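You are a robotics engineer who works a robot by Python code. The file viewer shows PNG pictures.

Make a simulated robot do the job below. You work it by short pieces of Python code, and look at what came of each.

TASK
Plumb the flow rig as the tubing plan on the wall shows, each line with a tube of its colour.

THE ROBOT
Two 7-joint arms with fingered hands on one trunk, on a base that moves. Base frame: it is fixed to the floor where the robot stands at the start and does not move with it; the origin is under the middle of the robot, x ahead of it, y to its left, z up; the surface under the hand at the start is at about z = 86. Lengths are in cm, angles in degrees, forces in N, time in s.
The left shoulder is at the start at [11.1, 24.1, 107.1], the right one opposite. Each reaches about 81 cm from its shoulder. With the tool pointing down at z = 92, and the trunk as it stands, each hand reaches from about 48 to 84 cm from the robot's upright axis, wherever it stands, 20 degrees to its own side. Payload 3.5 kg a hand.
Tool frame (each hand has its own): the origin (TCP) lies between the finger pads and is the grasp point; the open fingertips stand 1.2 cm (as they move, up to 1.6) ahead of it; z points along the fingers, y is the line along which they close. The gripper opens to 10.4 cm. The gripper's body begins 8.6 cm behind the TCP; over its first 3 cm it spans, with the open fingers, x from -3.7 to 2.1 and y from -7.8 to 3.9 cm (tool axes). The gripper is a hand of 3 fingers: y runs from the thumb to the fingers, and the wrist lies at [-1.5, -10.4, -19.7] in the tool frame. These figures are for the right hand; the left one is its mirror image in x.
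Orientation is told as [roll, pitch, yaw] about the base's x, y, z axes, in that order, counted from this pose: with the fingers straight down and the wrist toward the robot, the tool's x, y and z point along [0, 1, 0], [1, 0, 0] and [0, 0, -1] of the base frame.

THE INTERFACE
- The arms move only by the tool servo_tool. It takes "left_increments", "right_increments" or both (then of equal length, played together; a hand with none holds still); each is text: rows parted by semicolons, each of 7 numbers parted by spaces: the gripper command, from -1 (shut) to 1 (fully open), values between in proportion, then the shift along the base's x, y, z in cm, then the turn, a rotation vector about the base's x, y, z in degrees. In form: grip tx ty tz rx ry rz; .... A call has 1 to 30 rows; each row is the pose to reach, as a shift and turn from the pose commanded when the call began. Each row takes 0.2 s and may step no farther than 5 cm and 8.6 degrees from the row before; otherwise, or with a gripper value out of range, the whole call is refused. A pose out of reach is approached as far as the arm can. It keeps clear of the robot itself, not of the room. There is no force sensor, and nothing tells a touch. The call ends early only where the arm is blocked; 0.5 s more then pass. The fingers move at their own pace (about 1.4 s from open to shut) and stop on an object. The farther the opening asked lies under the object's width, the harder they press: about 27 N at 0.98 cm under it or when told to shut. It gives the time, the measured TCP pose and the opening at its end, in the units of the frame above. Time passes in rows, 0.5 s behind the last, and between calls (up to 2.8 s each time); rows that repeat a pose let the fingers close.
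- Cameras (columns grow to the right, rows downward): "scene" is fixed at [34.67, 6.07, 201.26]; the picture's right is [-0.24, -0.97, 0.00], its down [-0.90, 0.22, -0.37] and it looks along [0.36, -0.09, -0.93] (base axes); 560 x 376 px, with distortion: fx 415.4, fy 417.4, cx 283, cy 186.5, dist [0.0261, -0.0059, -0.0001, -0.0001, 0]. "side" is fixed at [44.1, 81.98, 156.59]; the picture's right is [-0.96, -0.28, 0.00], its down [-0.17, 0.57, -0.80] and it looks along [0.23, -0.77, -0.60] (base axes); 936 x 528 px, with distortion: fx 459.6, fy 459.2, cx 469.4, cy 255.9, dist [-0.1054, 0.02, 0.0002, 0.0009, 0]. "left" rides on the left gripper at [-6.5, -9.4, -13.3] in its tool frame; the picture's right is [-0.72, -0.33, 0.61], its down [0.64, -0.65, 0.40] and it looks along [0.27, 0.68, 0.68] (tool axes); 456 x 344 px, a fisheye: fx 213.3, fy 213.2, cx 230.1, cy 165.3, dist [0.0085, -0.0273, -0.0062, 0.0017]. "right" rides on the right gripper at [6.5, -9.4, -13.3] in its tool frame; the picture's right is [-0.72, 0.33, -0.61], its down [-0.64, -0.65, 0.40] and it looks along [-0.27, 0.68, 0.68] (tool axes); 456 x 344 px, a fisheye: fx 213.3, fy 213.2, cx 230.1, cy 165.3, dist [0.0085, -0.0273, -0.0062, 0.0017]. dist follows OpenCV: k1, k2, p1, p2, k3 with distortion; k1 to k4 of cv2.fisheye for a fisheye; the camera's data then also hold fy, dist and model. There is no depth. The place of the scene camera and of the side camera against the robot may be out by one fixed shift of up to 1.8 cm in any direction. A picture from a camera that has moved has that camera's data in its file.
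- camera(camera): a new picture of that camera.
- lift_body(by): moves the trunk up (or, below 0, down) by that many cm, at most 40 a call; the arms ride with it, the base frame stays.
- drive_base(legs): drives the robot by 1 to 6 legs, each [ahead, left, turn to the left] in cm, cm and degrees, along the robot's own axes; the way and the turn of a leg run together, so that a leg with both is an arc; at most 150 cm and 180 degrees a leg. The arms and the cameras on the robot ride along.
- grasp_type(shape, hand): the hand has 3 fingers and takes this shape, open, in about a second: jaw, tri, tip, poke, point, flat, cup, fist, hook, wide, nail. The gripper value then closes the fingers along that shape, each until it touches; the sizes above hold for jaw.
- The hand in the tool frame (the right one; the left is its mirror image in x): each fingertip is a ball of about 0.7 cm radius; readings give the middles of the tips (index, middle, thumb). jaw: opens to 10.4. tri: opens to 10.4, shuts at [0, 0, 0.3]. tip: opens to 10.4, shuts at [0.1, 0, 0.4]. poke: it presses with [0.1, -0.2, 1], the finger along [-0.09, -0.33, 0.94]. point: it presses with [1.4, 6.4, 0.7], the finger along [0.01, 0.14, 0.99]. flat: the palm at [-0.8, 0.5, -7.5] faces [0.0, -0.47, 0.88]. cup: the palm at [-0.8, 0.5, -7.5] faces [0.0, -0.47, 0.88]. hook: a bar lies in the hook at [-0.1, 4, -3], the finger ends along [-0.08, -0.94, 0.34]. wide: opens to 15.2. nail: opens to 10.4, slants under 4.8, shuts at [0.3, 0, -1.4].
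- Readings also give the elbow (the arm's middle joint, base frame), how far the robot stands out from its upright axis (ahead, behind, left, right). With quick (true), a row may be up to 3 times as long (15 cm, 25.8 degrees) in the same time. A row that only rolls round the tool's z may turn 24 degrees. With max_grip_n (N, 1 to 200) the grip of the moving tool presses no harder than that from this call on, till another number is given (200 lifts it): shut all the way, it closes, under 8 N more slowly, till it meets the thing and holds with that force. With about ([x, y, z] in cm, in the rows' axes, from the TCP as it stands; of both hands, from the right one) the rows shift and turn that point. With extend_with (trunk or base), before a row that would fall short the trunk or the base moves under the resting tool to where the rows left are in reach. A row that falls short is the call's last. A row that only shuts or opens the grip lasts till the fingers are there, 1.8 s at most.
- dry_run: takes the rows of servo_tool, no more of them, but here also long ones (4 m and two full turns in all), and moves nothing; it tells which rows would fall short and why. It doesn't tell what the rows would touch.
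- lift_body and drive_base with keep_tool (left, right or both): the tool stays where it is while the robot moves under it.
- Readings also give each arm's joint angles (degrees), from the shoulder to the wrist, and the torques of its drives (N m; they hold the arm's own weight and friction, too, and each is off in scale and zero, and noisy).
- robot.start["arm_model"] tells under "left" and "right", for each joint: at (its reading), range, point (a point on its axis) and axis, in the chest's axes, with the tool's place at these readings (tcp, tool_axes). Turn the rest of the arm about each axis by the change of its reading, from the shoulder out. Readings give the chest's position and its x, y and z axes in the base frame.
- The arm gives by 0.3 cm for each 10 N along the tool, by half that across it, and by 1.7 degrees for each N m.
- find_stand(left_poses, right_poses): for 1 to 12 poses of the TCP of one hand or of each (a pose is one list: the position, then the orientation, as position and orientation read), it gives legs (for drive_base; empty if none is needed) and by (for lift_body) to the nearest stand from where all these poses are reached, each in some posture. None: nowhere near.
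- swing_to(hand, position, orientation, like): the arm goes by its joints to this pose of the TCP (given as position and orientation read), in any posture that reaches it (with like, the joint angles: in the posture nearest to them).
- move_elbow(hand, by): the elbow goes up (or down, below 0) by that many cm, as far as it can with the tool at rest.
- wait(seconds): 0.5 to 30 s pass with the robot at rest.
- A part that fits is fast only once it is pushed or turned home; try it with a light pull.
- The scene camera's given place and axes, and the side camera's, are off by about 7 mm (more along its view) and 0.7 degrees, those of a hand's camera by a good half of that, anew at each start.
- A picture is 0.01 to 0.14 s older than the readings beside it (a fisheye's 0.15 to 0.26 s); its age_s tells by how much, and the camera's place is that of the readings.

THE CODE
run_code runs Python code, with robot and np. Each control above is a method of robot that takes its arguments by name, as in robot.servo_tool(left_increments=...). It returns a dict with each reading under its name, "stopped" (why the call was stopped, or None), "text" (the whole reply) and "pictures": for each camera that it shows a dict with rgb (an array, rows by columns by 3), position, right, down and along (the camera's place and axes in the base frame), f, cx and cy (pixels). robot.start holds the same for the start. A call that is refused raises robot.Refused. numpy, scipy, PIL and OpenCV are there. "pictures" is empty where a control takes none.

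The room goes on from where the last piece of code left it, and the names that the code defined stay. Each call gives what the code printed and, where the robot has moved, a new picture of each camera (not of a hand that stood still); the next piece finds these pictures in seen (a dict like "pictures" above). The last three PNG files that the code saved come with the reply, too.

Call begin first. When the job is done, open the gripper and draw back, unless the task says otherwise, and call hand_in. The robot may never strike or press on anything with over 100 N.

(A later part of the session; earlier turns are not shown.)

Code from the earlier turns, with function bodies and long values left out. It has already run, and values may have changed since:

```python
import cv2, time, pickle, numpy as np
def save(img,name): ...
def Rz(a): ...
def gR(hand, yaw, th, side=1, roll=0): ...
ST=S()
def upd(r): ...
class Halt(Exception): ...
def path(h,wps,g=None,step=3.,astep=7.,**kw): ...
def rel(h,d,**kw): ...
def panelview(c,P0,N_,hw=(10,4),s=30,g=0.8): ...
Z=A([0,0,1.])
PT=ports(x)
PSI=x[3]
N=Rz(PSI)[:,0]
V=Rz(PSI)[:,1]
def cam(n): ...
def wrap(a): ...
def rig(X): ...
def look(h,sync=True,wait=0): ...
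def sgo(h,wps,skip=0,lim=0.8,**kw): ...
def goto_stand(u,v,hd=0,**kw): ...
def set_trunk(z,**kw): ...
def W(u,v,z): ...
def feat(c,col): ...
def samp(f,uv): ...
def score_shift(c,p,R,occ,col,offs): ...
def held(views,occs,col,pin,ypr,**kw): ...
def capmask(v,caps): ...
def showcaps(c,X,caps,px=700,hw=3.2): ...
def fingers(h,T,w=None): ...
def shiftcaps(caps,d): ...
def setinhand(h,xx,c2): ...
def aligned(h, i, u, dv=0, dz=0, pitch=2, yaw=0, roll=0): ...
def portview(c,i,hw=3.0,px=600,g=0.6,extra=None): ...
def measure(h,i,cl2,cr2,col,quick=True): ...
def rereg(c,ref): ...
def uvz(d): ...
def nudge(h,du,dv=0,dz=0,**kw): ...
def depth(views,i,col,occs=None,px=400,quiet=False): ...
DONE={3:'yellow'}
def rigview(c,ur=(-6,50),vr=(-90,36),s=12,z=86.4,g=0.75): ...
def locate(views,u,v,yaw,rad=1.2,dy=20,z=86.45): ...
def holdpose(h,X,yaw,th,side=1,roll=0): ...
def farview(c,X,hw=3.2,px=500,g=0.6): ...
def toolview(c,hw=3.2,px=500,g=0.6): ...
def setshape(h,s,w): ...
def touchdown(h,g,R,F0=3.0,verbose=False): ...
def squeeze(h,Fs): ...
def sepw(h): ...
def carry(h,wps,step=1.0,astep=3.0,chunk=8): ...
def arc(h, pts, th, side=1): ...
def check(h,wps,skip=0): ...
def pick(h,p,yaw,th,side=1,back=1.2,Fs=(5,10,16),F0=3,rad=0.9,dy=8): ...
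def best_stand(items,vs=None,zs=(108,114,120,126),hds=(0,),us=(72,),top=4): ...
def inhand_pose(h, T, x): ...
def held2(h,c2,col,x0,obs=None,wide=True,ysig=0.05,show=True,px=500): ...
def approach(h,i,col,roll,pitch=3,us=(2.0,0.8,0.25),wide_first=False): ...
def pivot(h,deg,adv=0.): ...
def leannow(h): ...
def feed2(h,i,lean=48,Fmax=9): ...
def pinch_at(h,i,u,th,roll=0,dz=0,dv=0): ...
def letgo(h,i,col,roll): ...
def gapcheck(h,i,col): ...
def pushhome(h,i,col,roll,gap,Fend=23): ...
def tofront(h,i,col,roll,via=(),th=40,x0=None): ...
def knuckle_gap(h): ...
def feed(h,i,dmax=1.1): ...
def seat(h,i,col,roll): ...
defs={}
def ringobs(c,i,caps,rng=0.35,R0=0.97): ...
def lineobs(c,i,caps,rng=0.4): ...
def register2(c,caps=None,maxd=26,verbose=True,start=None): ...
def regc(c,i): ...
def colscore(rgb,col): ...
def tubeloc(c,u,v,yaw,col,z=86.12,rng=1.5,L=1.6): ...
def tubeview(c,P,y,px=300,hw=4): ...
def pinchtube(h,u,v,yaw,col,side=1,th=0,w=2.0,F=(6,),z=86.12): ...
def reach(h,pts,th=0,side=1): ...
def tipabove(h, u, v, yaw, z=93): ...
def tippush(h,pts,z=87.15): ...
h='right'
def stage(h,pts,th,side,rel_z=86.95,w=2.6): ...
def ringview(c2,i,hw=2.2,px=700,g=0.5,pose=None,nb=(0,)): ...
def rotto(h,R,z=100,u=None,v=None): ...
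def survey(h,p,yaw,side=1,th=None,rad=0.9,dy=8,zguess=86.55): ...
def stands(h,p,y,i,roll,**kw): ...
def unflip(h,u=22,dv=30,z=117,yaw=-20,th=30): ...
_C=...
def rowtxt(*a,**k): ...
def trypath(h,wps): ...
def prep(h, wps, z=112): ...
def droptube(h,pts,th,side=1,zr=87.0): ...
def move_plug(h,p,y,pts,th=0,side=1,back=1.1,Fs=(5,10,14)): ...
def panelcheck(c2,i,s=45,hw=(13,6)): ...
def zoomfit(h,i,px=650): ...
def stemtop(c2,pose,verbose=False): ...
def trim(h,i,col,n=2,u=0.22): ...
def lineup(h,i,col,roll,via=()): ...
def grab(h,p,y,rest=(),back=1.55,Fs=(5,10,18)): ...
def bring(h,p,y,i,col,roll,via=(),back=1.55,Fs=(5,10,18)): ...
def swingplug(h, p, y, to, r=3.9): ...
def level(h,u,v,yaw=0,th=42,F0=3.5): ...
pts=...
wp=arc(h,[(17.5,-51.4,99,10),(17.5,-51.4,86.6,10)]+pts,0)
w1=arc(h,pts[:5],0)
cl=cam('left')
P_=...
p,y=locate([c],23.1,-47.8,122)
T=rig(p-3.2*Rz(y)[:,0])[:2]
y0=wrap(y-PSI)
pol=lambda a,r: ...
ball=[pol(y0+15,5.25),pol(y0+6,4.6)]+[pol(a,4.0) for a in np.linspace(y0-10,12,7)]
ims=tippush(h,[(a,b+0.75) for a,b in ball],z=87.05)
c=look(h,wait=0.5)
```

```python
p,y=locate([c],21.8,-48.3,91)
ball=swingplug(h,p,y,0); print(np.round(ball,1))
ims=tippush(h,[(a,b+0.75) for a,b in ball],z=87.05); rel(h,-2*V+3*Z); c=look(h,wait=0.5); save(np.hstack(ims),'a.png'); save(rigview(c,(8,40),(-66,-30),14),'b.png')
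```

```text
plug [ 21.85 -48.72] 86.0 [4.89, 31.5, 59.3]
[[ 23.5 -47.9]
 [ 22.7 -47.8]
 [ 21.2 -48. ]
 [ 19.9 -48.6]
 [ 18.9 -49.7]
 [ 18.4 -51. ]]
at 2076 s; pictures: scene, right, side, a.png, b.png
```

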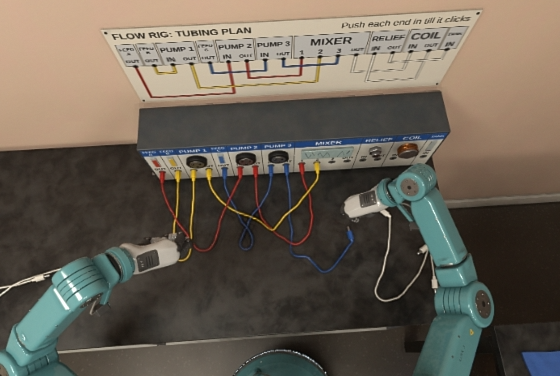

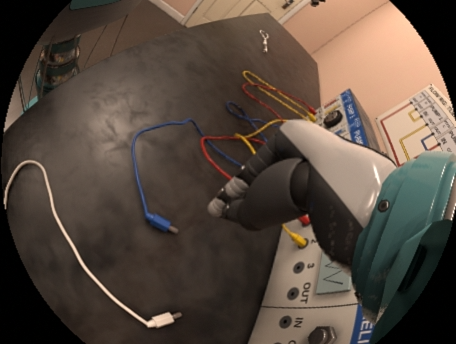

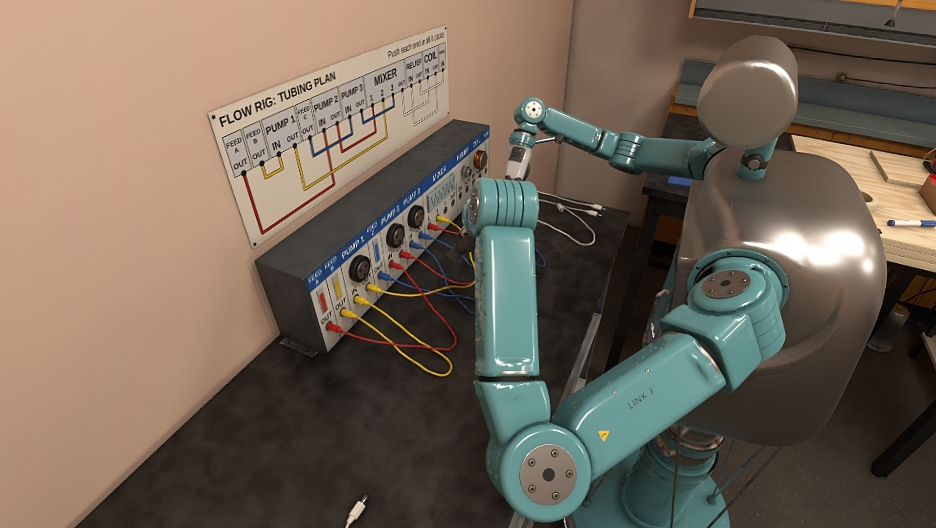

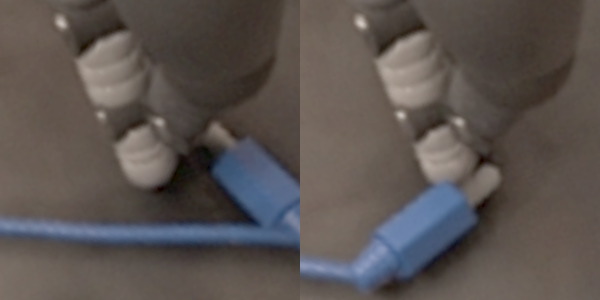

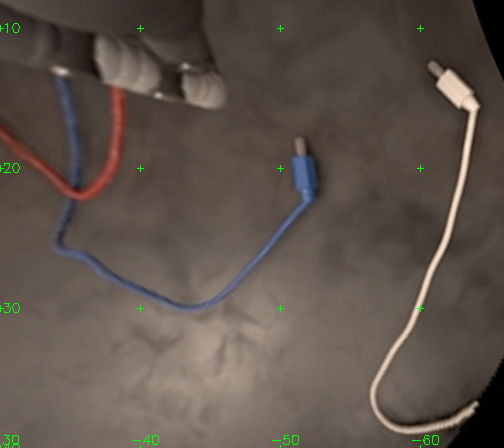

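```python
p,y=locate([c],19.1,-51.6,8)
b=stands(h,p,y,11,9,vs=range(-45,-15,5),zs=(114,118),us=(72,),top=3)
bring(h,p,y,11,'blue',9,via=[holdpose(h,W(14,-50,91.5),PSI,42,1,3)])
```

```text
plug [ 19.3  -51.58] 8.9 [5.3, 61.3, 68.7]
now [35, 36, 51, 31]
[(34, 72, -20, 0, 114), (33, 72, -25, 0, 118), (29, 72, -30, 0, 118)]
survey [ 60.36 -18.05  86.73  -0.76   0.31] moved [ 0.03 -0.14  0.18] inl 149 189
touch dz -0.40 at [-0.17  0.07  0.03] F [ 0.41 -0.68  3.46] w 2.45 idx [ 0.24  1.86 -1.38] th [ 0.14 -1.96 -1.55]
squeezed (5, 10, 18) w 0.89 idx [ 0.28  1.12 -1.46] th [ 0.19 -1.28 -1.48]
margins [41, 54] clear [36.9, 2.3] every row is in reach

inhand [ 1.69 -0.21 -0.18  1.92 34.41 26.37] scores [16.2 14.9 14.7 13.9 11.9] inl 34 41 tip(tool) [-2.28 -0.1   0.5 ] sd [0.02 0.07 0.05]
w 0.78 idx [ 0.41  1.01 -1.29] th [ 0.25 -1.45 -1.48] tip [ 4.48 -0.03  0.47] ports 4
 u 2.0 tip [ 1.76  0.08 -0.11] ports 3 shift [-0.03  0.   -0.04] x [ 1.74 -0.21 -0.19  3.3  36.38 21.57]
 u 0.8 tip [ 0.9  -0.07  0.01] ports 4 shift [ 0.05 -0.01  0.04] x [ 1.75 -0.21 -0.18  2.87 34.4  26.13]
 u 0.25 tip [ 0.19 -0.05  0.07] ports 4 shift [-0.08 -0.09 -0.1 ] x [ 1.78 -0.21 -0.18  2.99 34.35 25.04]
  fix tip [ 0.23 -0.12 -0.03] ports 4
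  fix tip [ 0.25  0.01 -0.05] ports 3
   stem edge [-0.    0.   -0.02 -0.04] e [-0.04  0.5   0.87]
  trim tip [ 0.25  0.01 -0.06]
knuckle 1.63 lean 37 [61.6, 27.1, -34.8, 61.0, 83.8, -56.6, -93.0]
at 2111 s; pictures: scene, right, side, b.png, a.png
```

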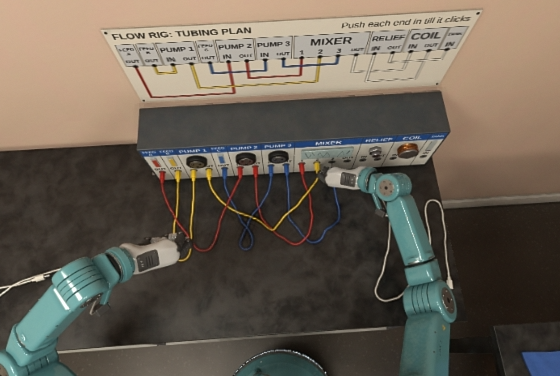

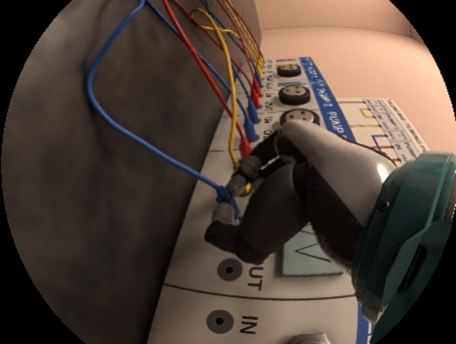

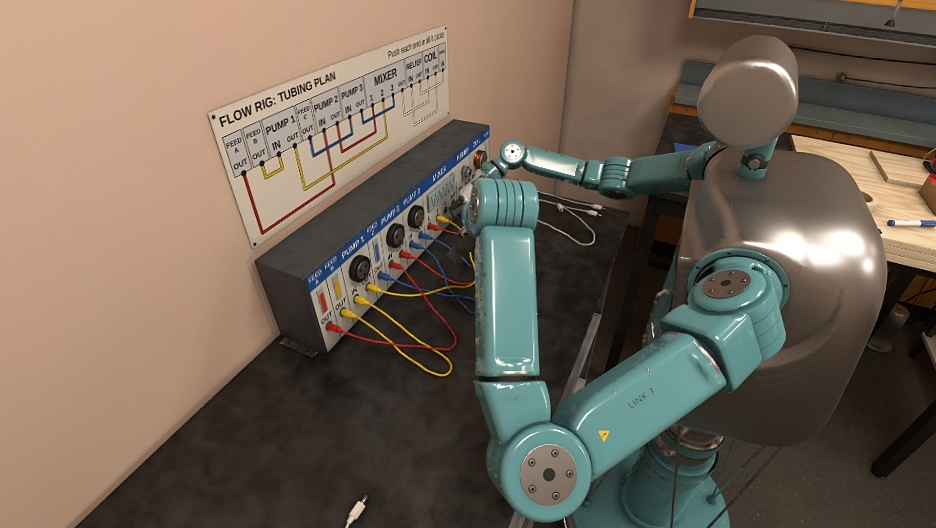

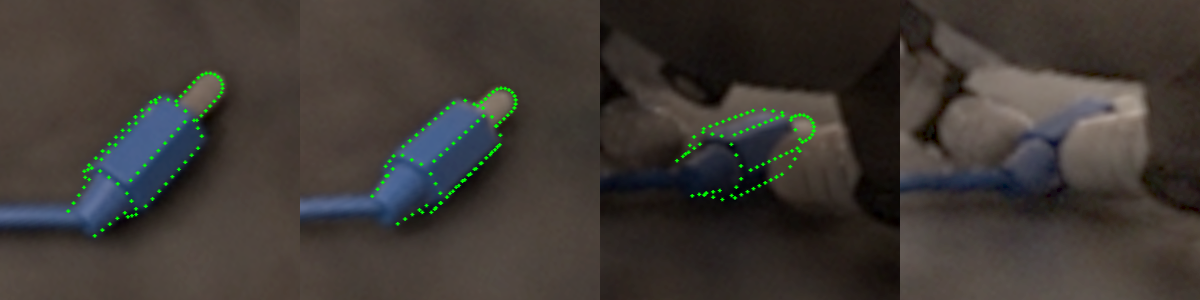

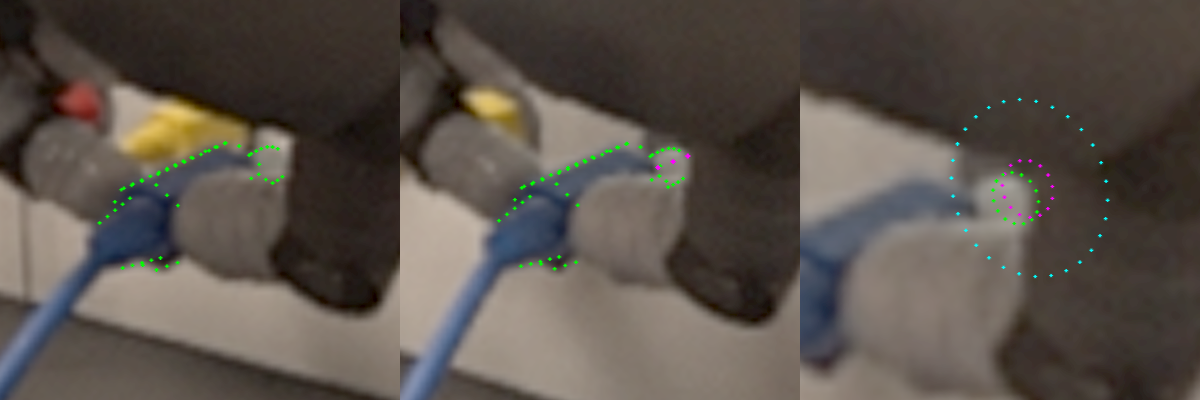

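```python
g=seat(h,11,'blue',9); print(g,DONE)
nudge(h,-6,0,5); sgo(h,[(W(20,-58,104),gR(h,PSI-20,15))]); c=look(h,wait=0.5); save(rigview(c,(0,45),(-82,-24),14),'b.png'); print(ST.r['right_elbow'])
```

```text
feed [(0.23, -0.3), (0.32, 0.0), (0.48, 0.7), (0.71, 3.2), (0.77, 4.2), (0.89, 4.7), (0.97, 7.2), (1.14, 11.1)] F [-11.1   -2.    -0.54] m [1.29 0.08 0.15] lean 37 w 0.88 idx [ 0.39  0.92 -1.33] th [ 0.39 -1.52 -1.52] True
port 12 gap 0.98 roll 24 score 19 [0.94, 0.96, 0.96]
  push w 0.62 [(0.01, 4.0), (0.23, 6.9), (0.26, 10.3), (0.28, 14.4), (1.29, -1.5), (1.12, 1.1), (1.44, 5.0), (1.62, 4.7), (1.66, 8.6), (1.68, 11.3), (1.83, 14.4), (1.85, 20.3), (1.66, 25.3)] F [-25.32  -0.34   0.02] w 0.84 idx [ 0.47  0.92 -1.54] th [ 0.51 -1.15 -1.51]
port 12 gap -0.02 roll 30 score 16 [-0.04, -0.12, -0.08]
-0.0200000000000001 {3: 'yellow', 2: 'yellow', 1: 'yellow', 0: 'red', 4: 'blue', 5: 'red', 6: 'red', 7: 'blue', 8: 'blue', 9: 'red', 10: 'yellow', 11: 'blue'}
[27.11, -37.92, 109.58]
at 2150 s; pictures: scene, right, side, a.png, b.png
```

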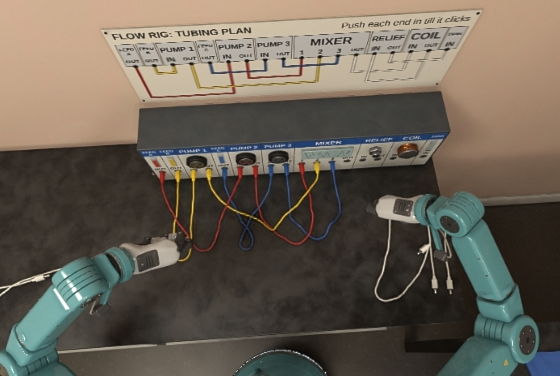

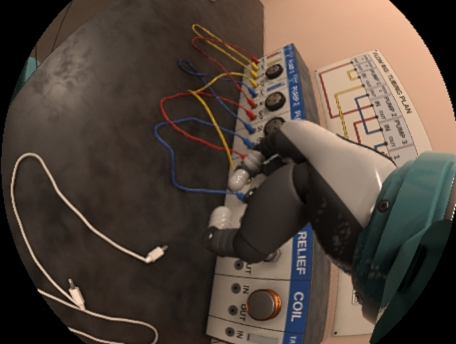

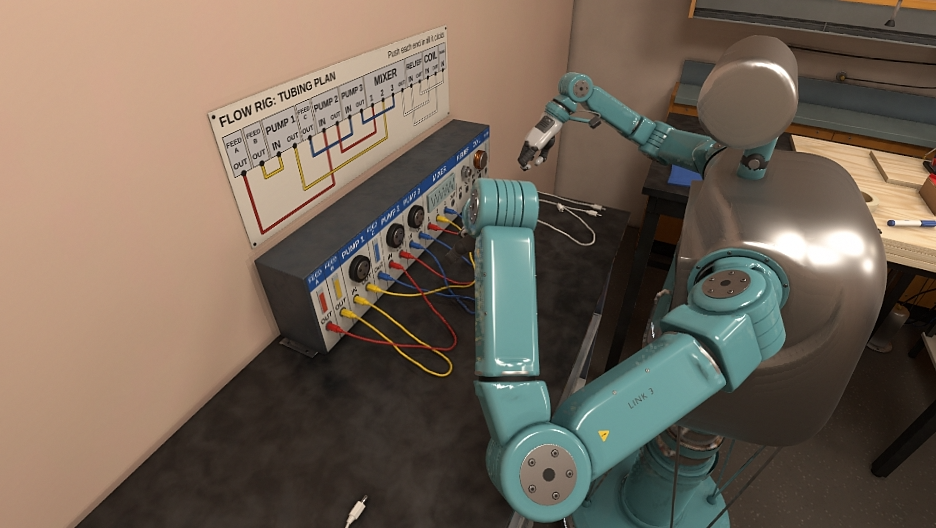

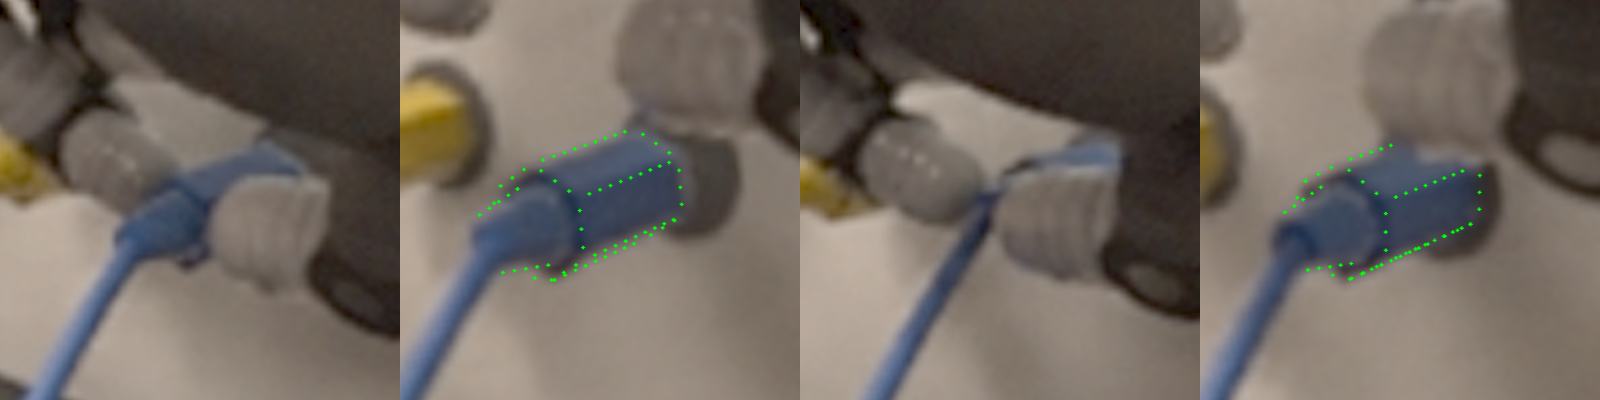

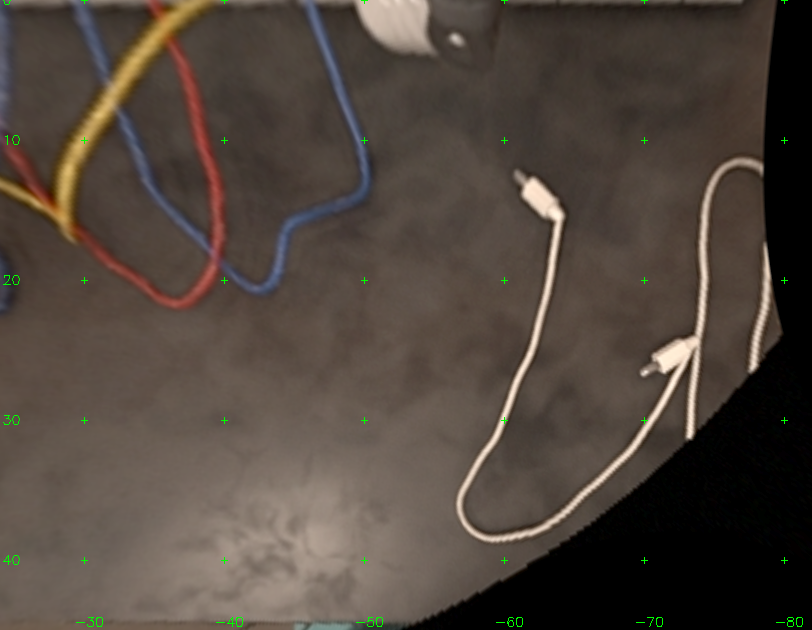

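```python
sgo(h,[(W(16,-52,112),gR(h,PSI-25,35))]); c=look(h,wait=0.5)
P0=PT[0]+13.0*N-60*V; P0[2]=122
save(panelview(c,P0,N,(26,16),22,0.8),'c.png')
sgo(h,[(W(20,-60,102),gR(h,PSI,15))]); c=look(h,wait=0.5)
p,y=locate([c],13.3,-61.8,45)
b=stands(h,p,y,12,9,vs=range(-50,-15,5),zs=(114,118),us=(72,),top=3)
```

```text
plug [ 13.32 -61.76] 44.0 [7.35, 58.2, 67.7]
now [0, 21, 39, 16]
[(39, 72, -50, 0, 114), (36, 72, -45, 0, 114), (33, 72, -40, 0, 114)]
at 2154 s; pictures: scene, right, side, c.png
```

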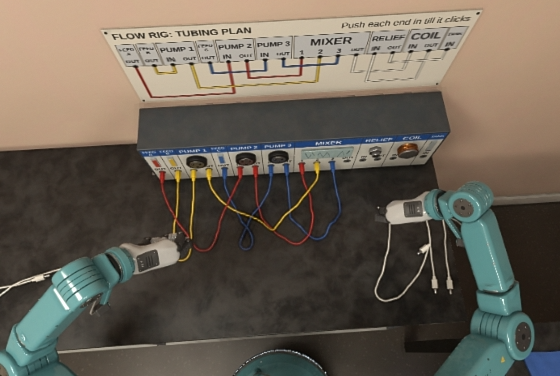

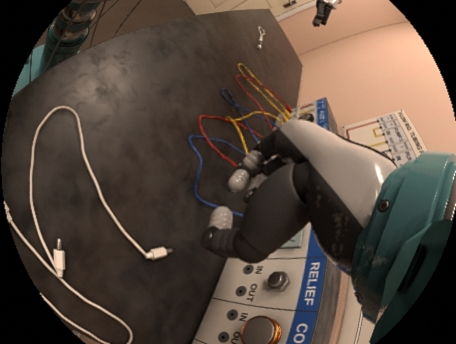

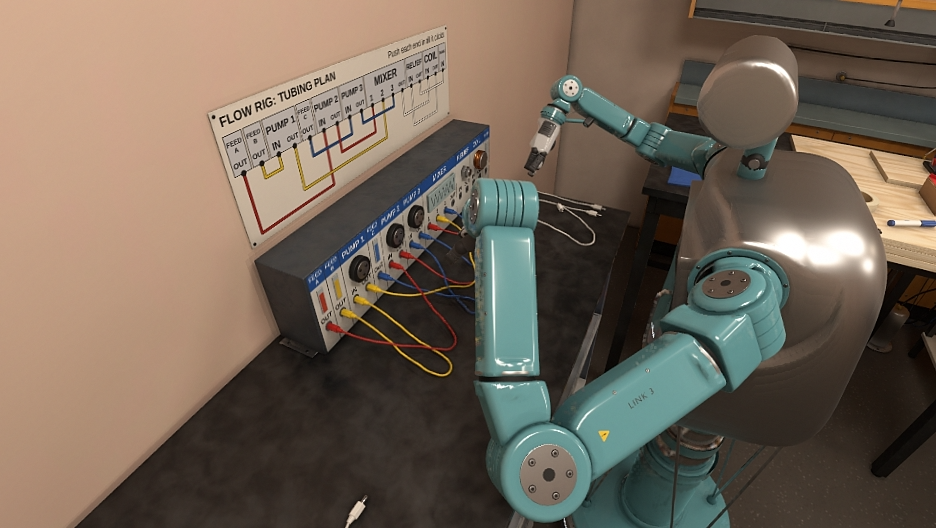

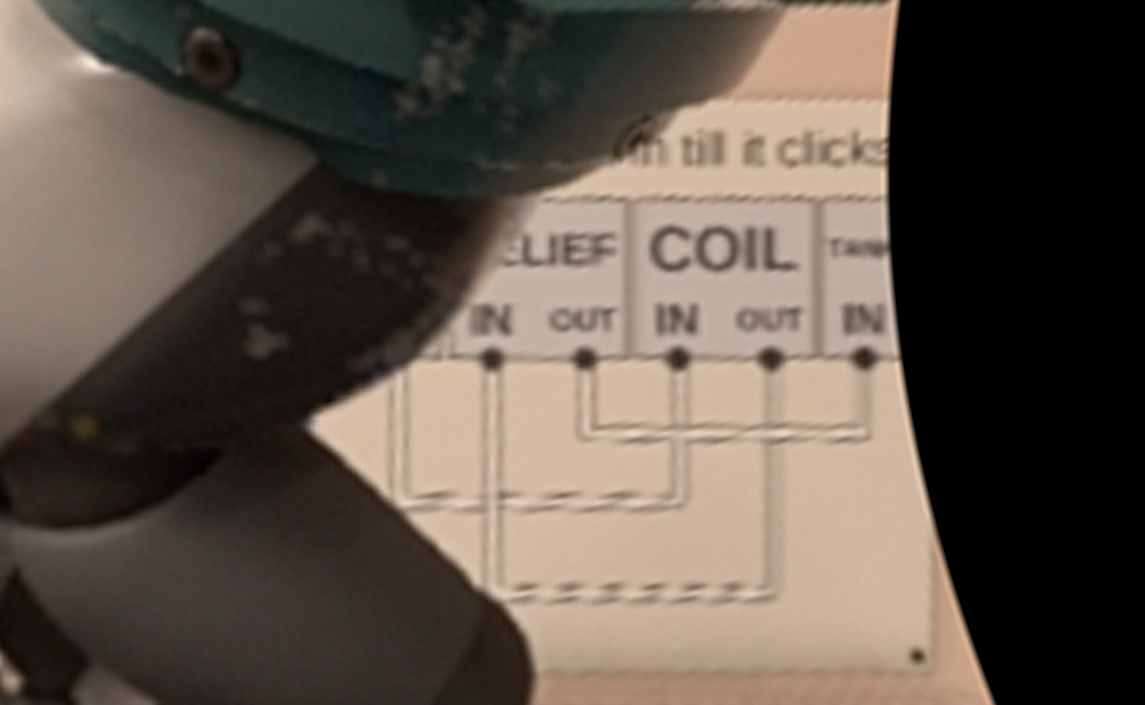

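```python
goto_stand(72,-40); set_trunk(116)
i=12; via=[holdpose(h,W(13,-58,91.5),PSI+15,42,1,3)]
grab(h,p,y,via+[holdpose(h,PT[i]-7.5*N,PSI,40,1,9),holdpose(h,PT[i]-2.5*N,PSI,32,1,9),holdpose(h,PT[i]-2.5*N,PSI,46,1,9)])
ims=tofront(h,i,'white',9,via=via)
ST.c2=regc(look(h,sync=False),i); save(zoomfit(h,i,600),'a.png'); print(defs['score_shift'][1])
```

```text
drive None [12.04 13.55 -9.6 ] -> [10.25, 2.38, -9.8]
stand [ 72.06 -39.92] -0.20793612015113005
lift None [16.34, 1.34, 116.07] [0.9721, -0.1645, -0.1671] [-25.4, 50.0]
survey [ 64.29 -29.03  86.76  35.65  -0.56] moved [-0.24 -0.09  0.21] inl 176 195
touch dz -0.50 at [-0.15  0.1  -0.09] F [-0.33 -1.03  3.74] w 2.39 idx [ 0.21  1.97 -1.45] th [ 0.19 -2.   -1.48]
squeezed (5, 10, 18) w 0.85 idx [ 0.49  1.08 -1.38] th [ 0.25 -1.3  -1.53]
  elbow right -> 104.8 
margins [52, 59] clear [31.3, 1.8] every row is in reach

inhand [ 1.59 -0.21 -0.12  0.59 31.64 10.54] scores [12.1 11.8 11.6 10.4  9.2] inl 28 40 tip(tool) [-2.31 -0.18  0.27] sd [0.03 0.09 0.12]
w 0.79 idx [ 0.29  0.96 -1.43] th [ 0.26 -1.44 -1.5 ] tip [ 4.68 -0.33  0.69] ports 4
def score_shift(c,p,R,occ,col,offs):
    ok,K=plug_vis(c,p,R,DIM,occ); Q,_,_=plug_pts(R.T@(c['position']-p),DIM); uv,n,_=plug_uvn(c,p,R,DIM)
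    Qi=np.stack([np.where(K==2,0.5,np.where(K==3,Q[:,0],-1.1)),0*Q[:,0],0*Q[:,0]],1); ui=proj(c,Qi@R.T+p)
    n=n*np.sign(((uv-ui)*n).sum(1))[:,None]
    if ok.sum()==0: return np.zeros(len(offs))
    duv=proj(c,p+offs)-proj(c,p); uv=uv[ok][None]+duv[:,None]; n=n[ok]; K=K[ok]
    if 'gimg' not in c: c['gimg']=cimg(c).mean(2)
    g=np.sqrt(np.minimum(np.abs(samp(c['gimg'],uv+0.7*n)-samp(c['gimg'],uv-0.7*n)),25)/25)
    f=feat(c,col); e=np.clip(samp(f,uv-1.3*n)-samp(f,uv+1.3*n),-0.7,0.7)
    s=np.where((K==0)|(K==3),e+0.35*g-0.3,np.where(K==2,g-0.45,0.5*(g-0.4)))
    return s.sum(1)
at 2184 s; pictures: scene, right, left, side, b.png, a.png
```

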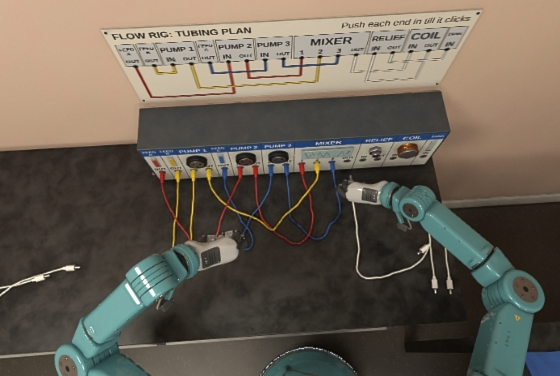

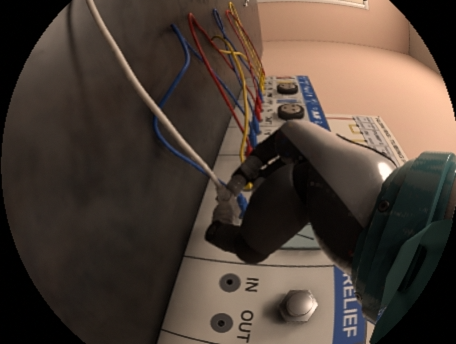

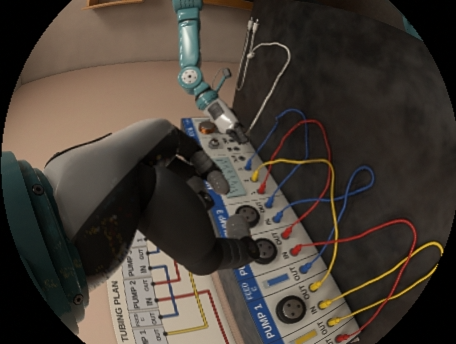

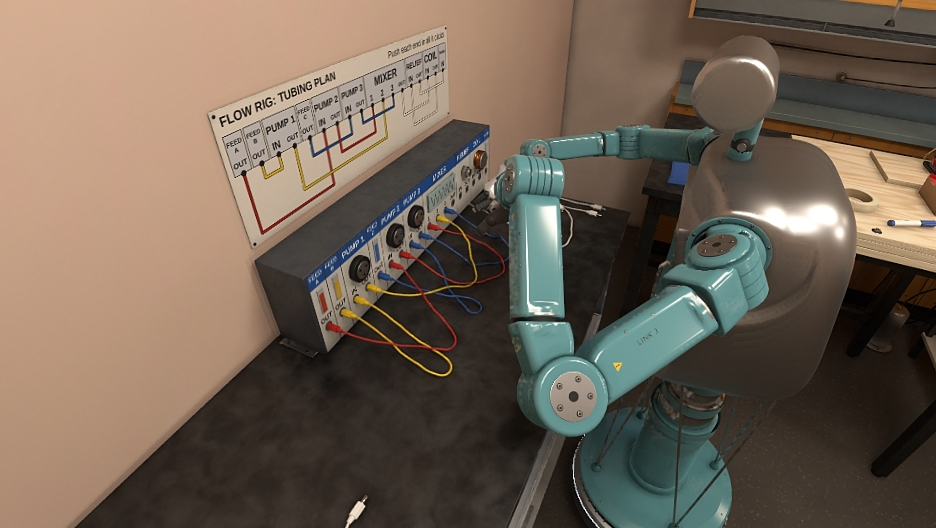

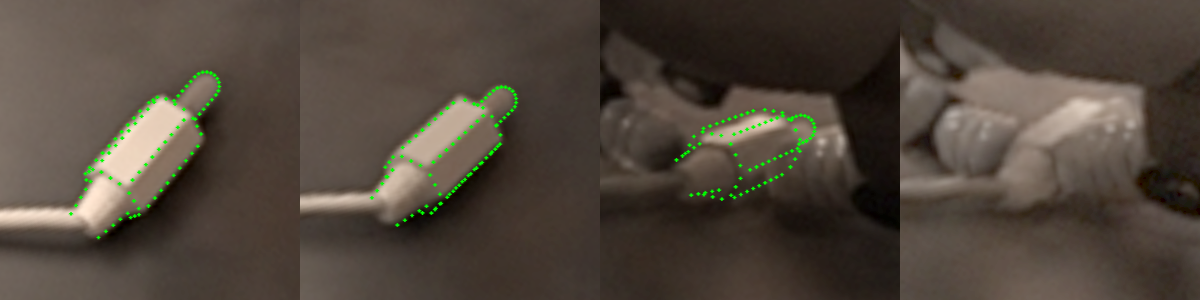

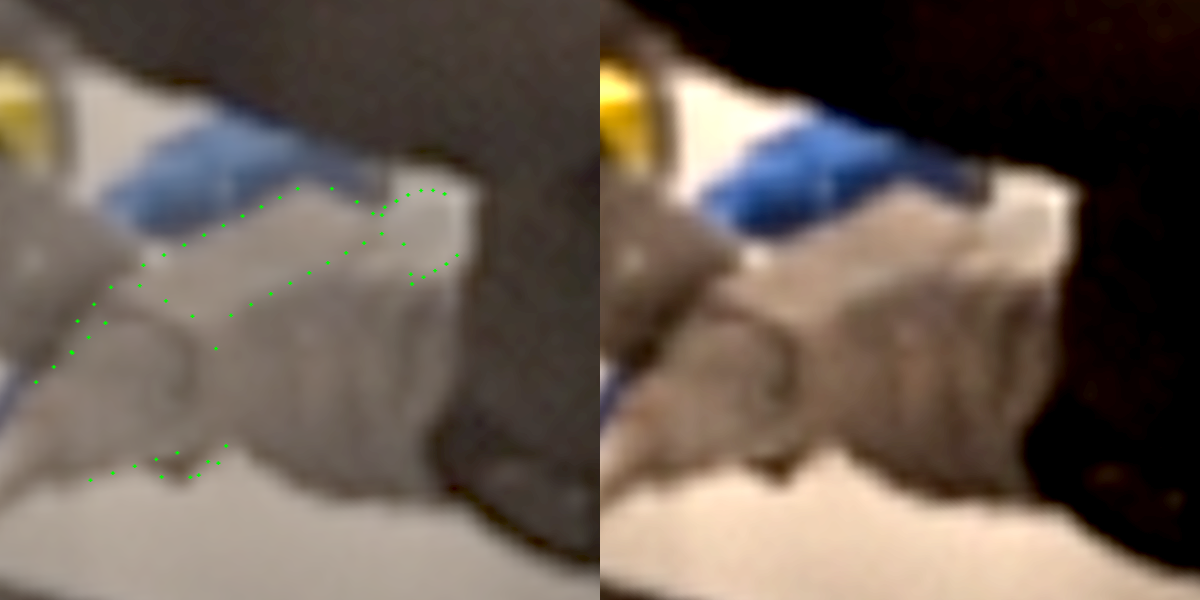

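```python
src=defs['score_shift'][1].replace("    f=feat(c,col); e=np.clip(samp(f,uv-1.3*n)-samp(f,uv+1.3*n),-0.7,0.7)\n",
"""    f=feat(c,col); e=np.clip(samp(f,uv-1.3*n)-samp(f,uv+1.3*n),-0.7,0.7)
    if col=='white':
        if 'fcol' not in c:
            im=gaussian_filter(c['rgb'].astype(float),(0.4,0.4,0))+10; c['fcol']=[np.log(im[...,k]) for k in range(3)]
        d=np.sqrt(sum((samp(f,uv-0.9*n)-samp(f,uv+0.9*n))**2 for f in c['fcol'])/3); e=0.7*np.sqrt(np.clip(d/0.3,0,1))-0.2
""")
open('lib55.py','w').write(src); exec(src)
xm,tp,ims=held2(h,ST.c2,'white',[1.4,-0.2,-0.1,0,42,0],px=400)
ims+=approach(h,i,'white',9,pitch=3); ims.append(trim(h,i,'white')); save(np.hstack(ims),'b.png'); save(zoomfit(h,i,550),'a.png')
```

```text
inhand [ 1.56 -0.2  -0.14 -0.43 30.24  7.71] scores [19.9 19.8 17.6 17.4 17. ] inl 27 41 tip(tool) [-2.33 -0.22  0.21] sd [0.01 0.04 0.05]
 u 2.0 tip [ 1.95  0.18 -0.09] ports 4 shift [-0.06 -0.19 -0.05] x [ 1.54 -0.2  -0.14  0.85 32.95 10.08]
 u 0.8 tip [ 0.77 -0.05  0.02] ports 5 shift [-0.02 -0.06  0.04] x [ 1.59 -0.2  -0.15  1.28 32.18 13.04]
 u 0.25 tip [0.18 0.06 0.12] ports 5 shift [-0.02 -0.01 -0.04] x [ 1.63 -0.2  -0.14  1.29 31.09 16.92]
  fix tip [ 0.17  0.05 -0.04] ports 5
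   stem edge [-0.02 -0.01 -0.01 -0.02] e [-0.06  0.52  0.85]
  trim tip [ 0.17  0.04 -0.06]
at 2190 s; pictures: scene, right, side, b.png, a.png
```

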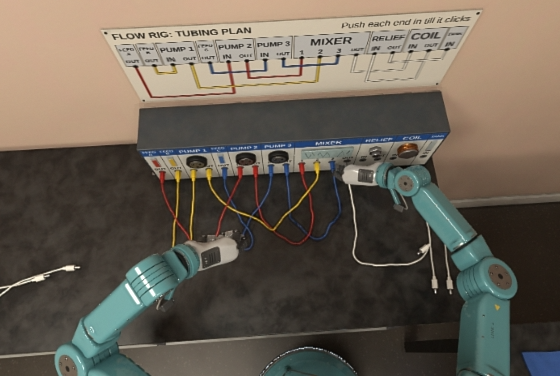

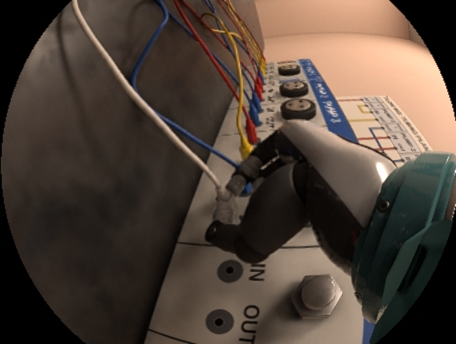

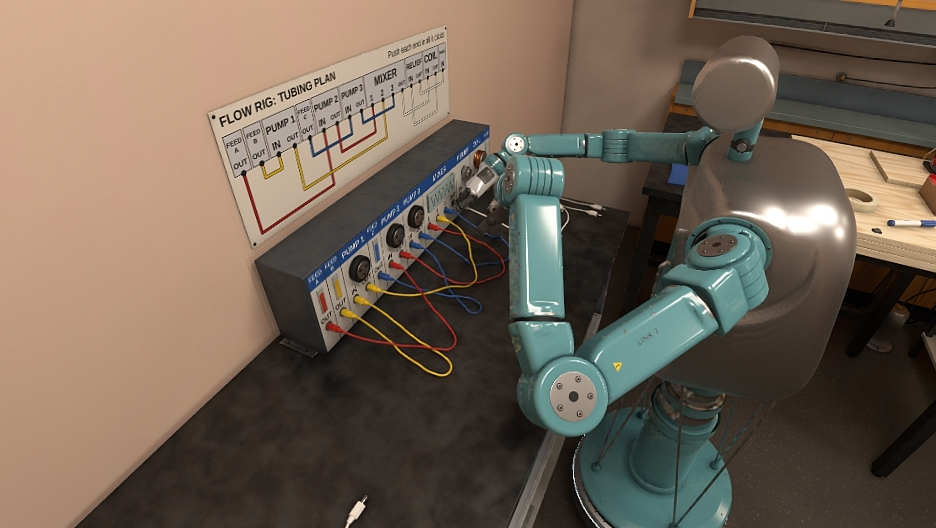

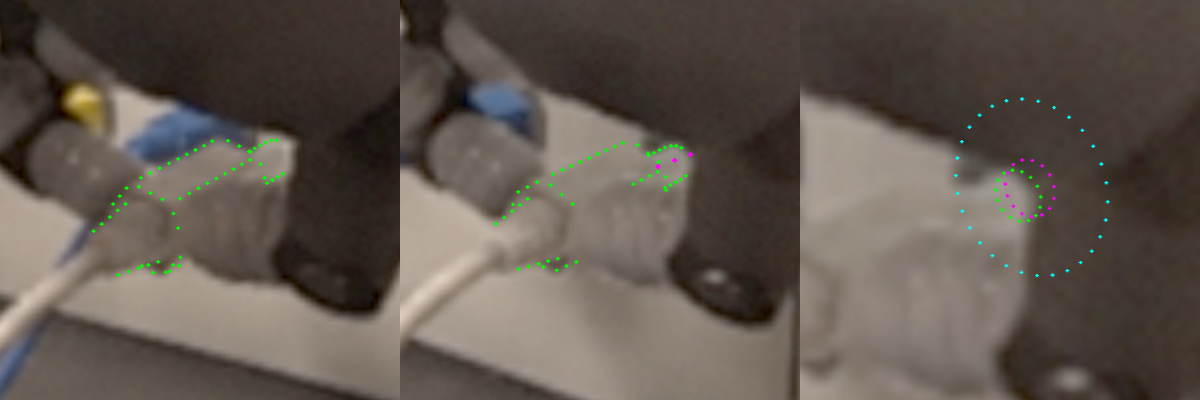

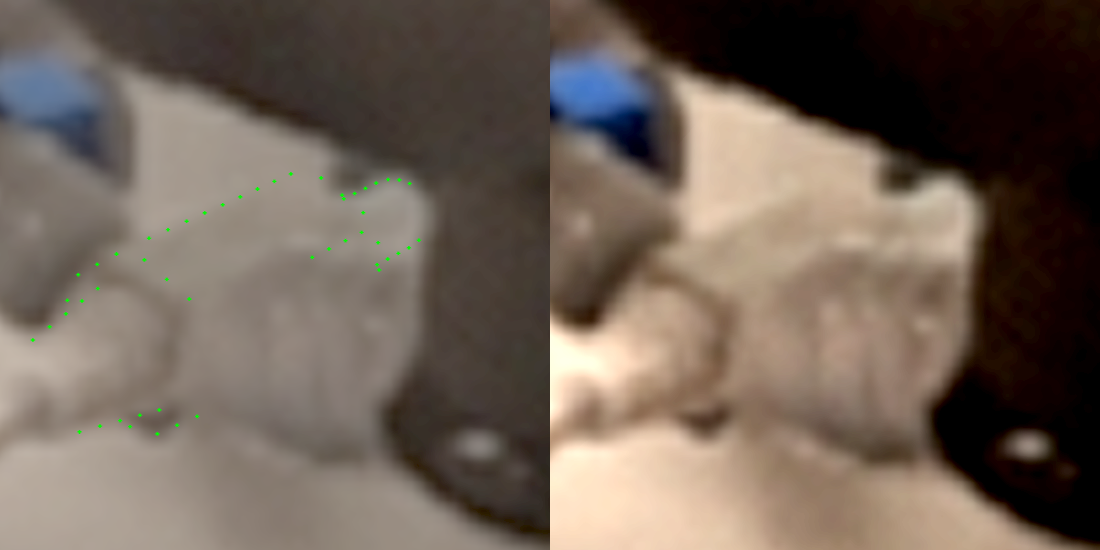

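```python
src='''
def seat(h,i,col,roll):
    ok=feed(h,i); c1=look(h,sync=False); ims=[toolview(c1,3,400,0.55)]
    if not ok:
        nudge(h,-0.8); save(np.hstack(ims),'a.png'); raise Halt()
    DONE[i]=col
    gap,im2=letgo(h,i,col,roll); ims+=im2
    save(np.hstack(ims),'a.png')
    if gap>1.15: raise Halt()
    gap,im3=pushhome(h,i,col,roll,max(gap,0.9)); ims+=im3
    save(np.hstack(ims),'a.png'); return gap
'''
open('lib56.py','w').write(src); exec(src); _C['seat']=seat
g=seat(h,12,'white',9); print(g,DONE)
```

```text
feed [(0.06, -0.3), (0.23, -0.0), (0.47, 1.0), (0.41, 3.5), (0.58, 6.4), (0.7, 9.5), (0.96, 8.4), (1.01, 12.2)] F [-12.23  -1.12  -0.36] m [ 1.16  0.05 -0.05] lean 35 w 0.77 idx [ 0.4   0.98 -1.35] th [ 0.24 -1.18 -1.49] True
port 13 gap 0.56 roll 36 score 5 [0.6, 0.5, 0.52]
  push w 0.54 [(0.28, -0.6), (0.42, -0.8), (0.76, 1.3), (0.76, 4.9), (0.83, 7.3), (1.01, 7.0), (1.03, 10.9), (1.4, 8.0), (1.61, 11.6), (1.65, 16.2), (1.67, 21.1), (1.69, 24.3)] F [-24.33  -2.25   0.74] w 0.87 idx [ 0.43  0.88 -1.5 ] th [ 0.41 -1.22 -1.7 ]
port 13 gap -0.06 roll 30 score 13 [-0.04, -0.0, -0.02]
-0.06000000000000008 {3: 'yellow', 2: 'yellow', 1: 'yellow', 0: 'red', 4: 'blue', 5: 'red', 6: 'red', 7: 'blue', 8: 'blue', 9: 'red', 10: 'yellow', 11: 'blue', 12: 'white'}
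at 2225 s; pictures: scene, right, side, a.png
```

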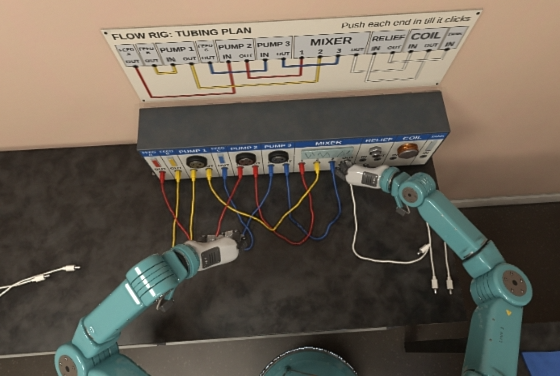

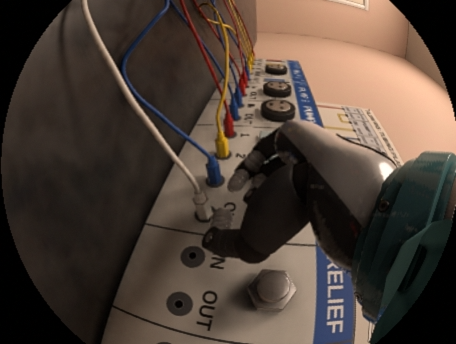

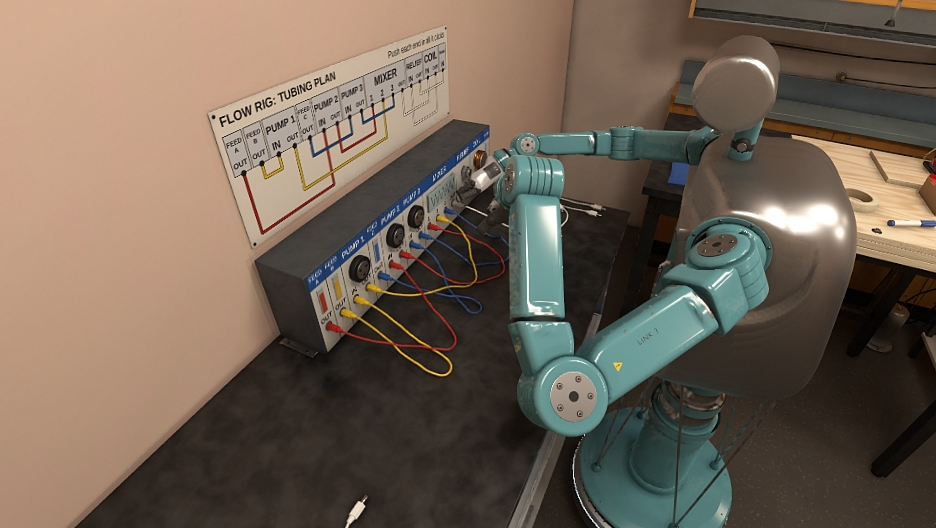

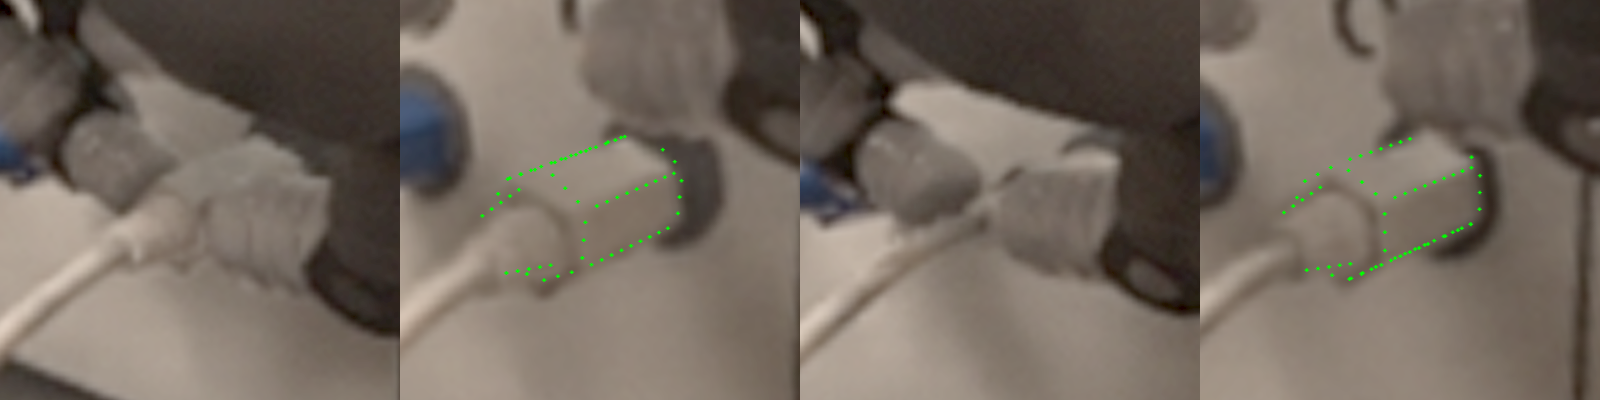

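```python
nudge(h,-6,0,5); sgo(h,[(W(20,-62,102),gR(h,PSI-30,10))]); c=look(h,wait=0.5); save(rigview(c,(0,45),(-82,-24),14),'b.png')
pts=[(28,-64,88.3,-85),(33,-50,88.3,-85),(31,-33,88.3,-75)]
wp=arc(h,[(27.5,-66,99,-85),(27.5,-66,86.6,-85)]+pts,0)
print(best_stand([(h,*t) for t in wp],vs=range(-50,-15,5),zs=(116,122),us=(72,77,82),top=5))
```

```text
[(31, 82, -20, 0, 122), (30, 82, -35, 0, 122), (29, 82, -25, 0, 122), (29, 82, -40, 0, 122), (28, 82, -30, 0, 122)]
at 2229 s; pictures: scene, right, side, b.png
```

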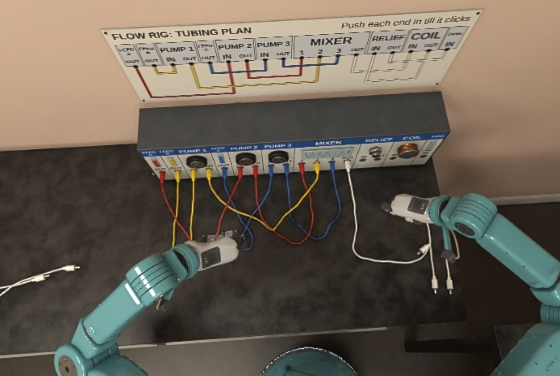

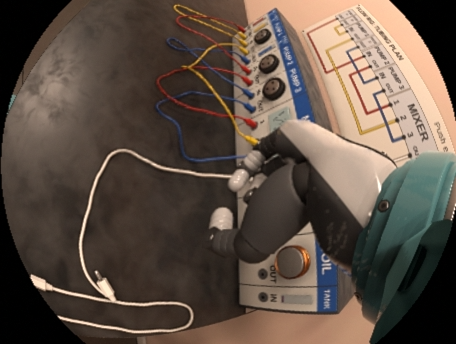

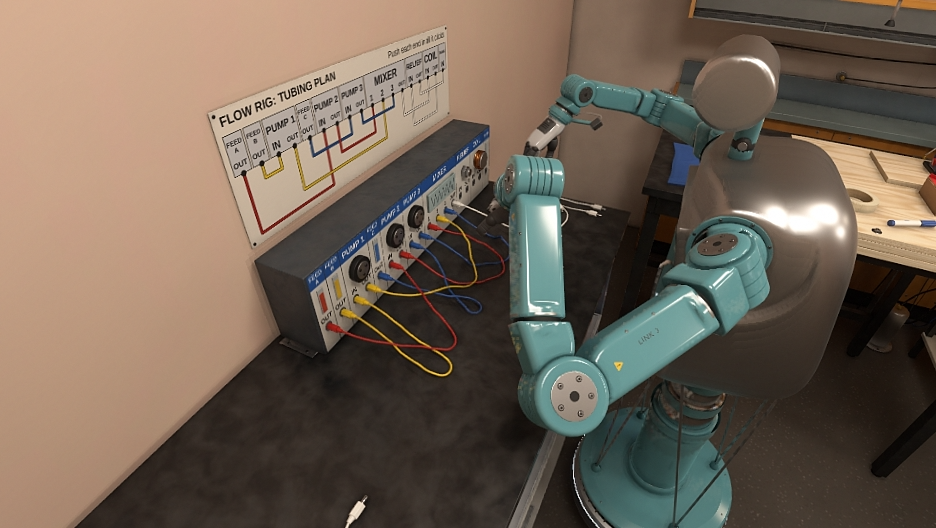

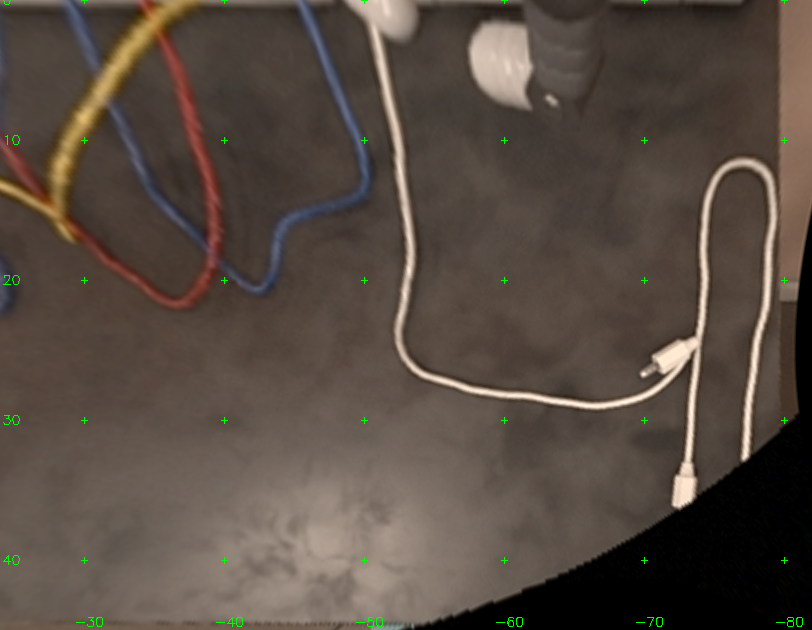

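```python
goto_stand(81,-32); set_trunk(122)
pts=[(29,-63,88.3,-92),(34,-50,88.3,-88),(31,-32.5,88.3,-75)]
wp=arc(h,[(28.8,-64.5,99,-95),(28.8,-64.5,86.6,-95)]+pts,0)
assert prep(h,wp); sgo(h,wp[:1])
ims=pinchtube(h,28.8,-64.5,-95,'white',side=1,th=0,F=(8,12),w=2.0); save(np.hstack(ims),'a.png')
c=droptube(h,pts,0)
sgo(h,[(W(24,-52,104),gR(h,PSI-30,10))]); c=look(h,wait=0.5); save(rigview(c,(0,45),(-82,-14),14),'b.png')
```

```text
drive None [10.24  2.33 -9.8 ] -> [2.78, 11.68, -9.7]
stand [ 80.97 -32.  ] -0.10793612015112863
lift None [7.22, 11.01, 121.77] [0.9784, -0.1697, -0.1182] [-31.3, 44.1]
tube [ 28.7  -64.51] -98.6 n 9
touch dz -0.40 at [0.4  0.03 0.13] F [ 0.38 -0.5   4.51] w 2.05 idx [ 0.35  1.53 -1.43] th [ 0.31 -1.82 -1.6 ]
squeezed (8, 12) w 0.02 idx [ 0.59  0.41 -1.41] th [ 0.38 -0.66 -1.55]
margins [37, 24, 43] clear [19.0, -1.2] every row is in reach
at 2265 s; pictures: scene, right, left, side, a.png, b.png
```

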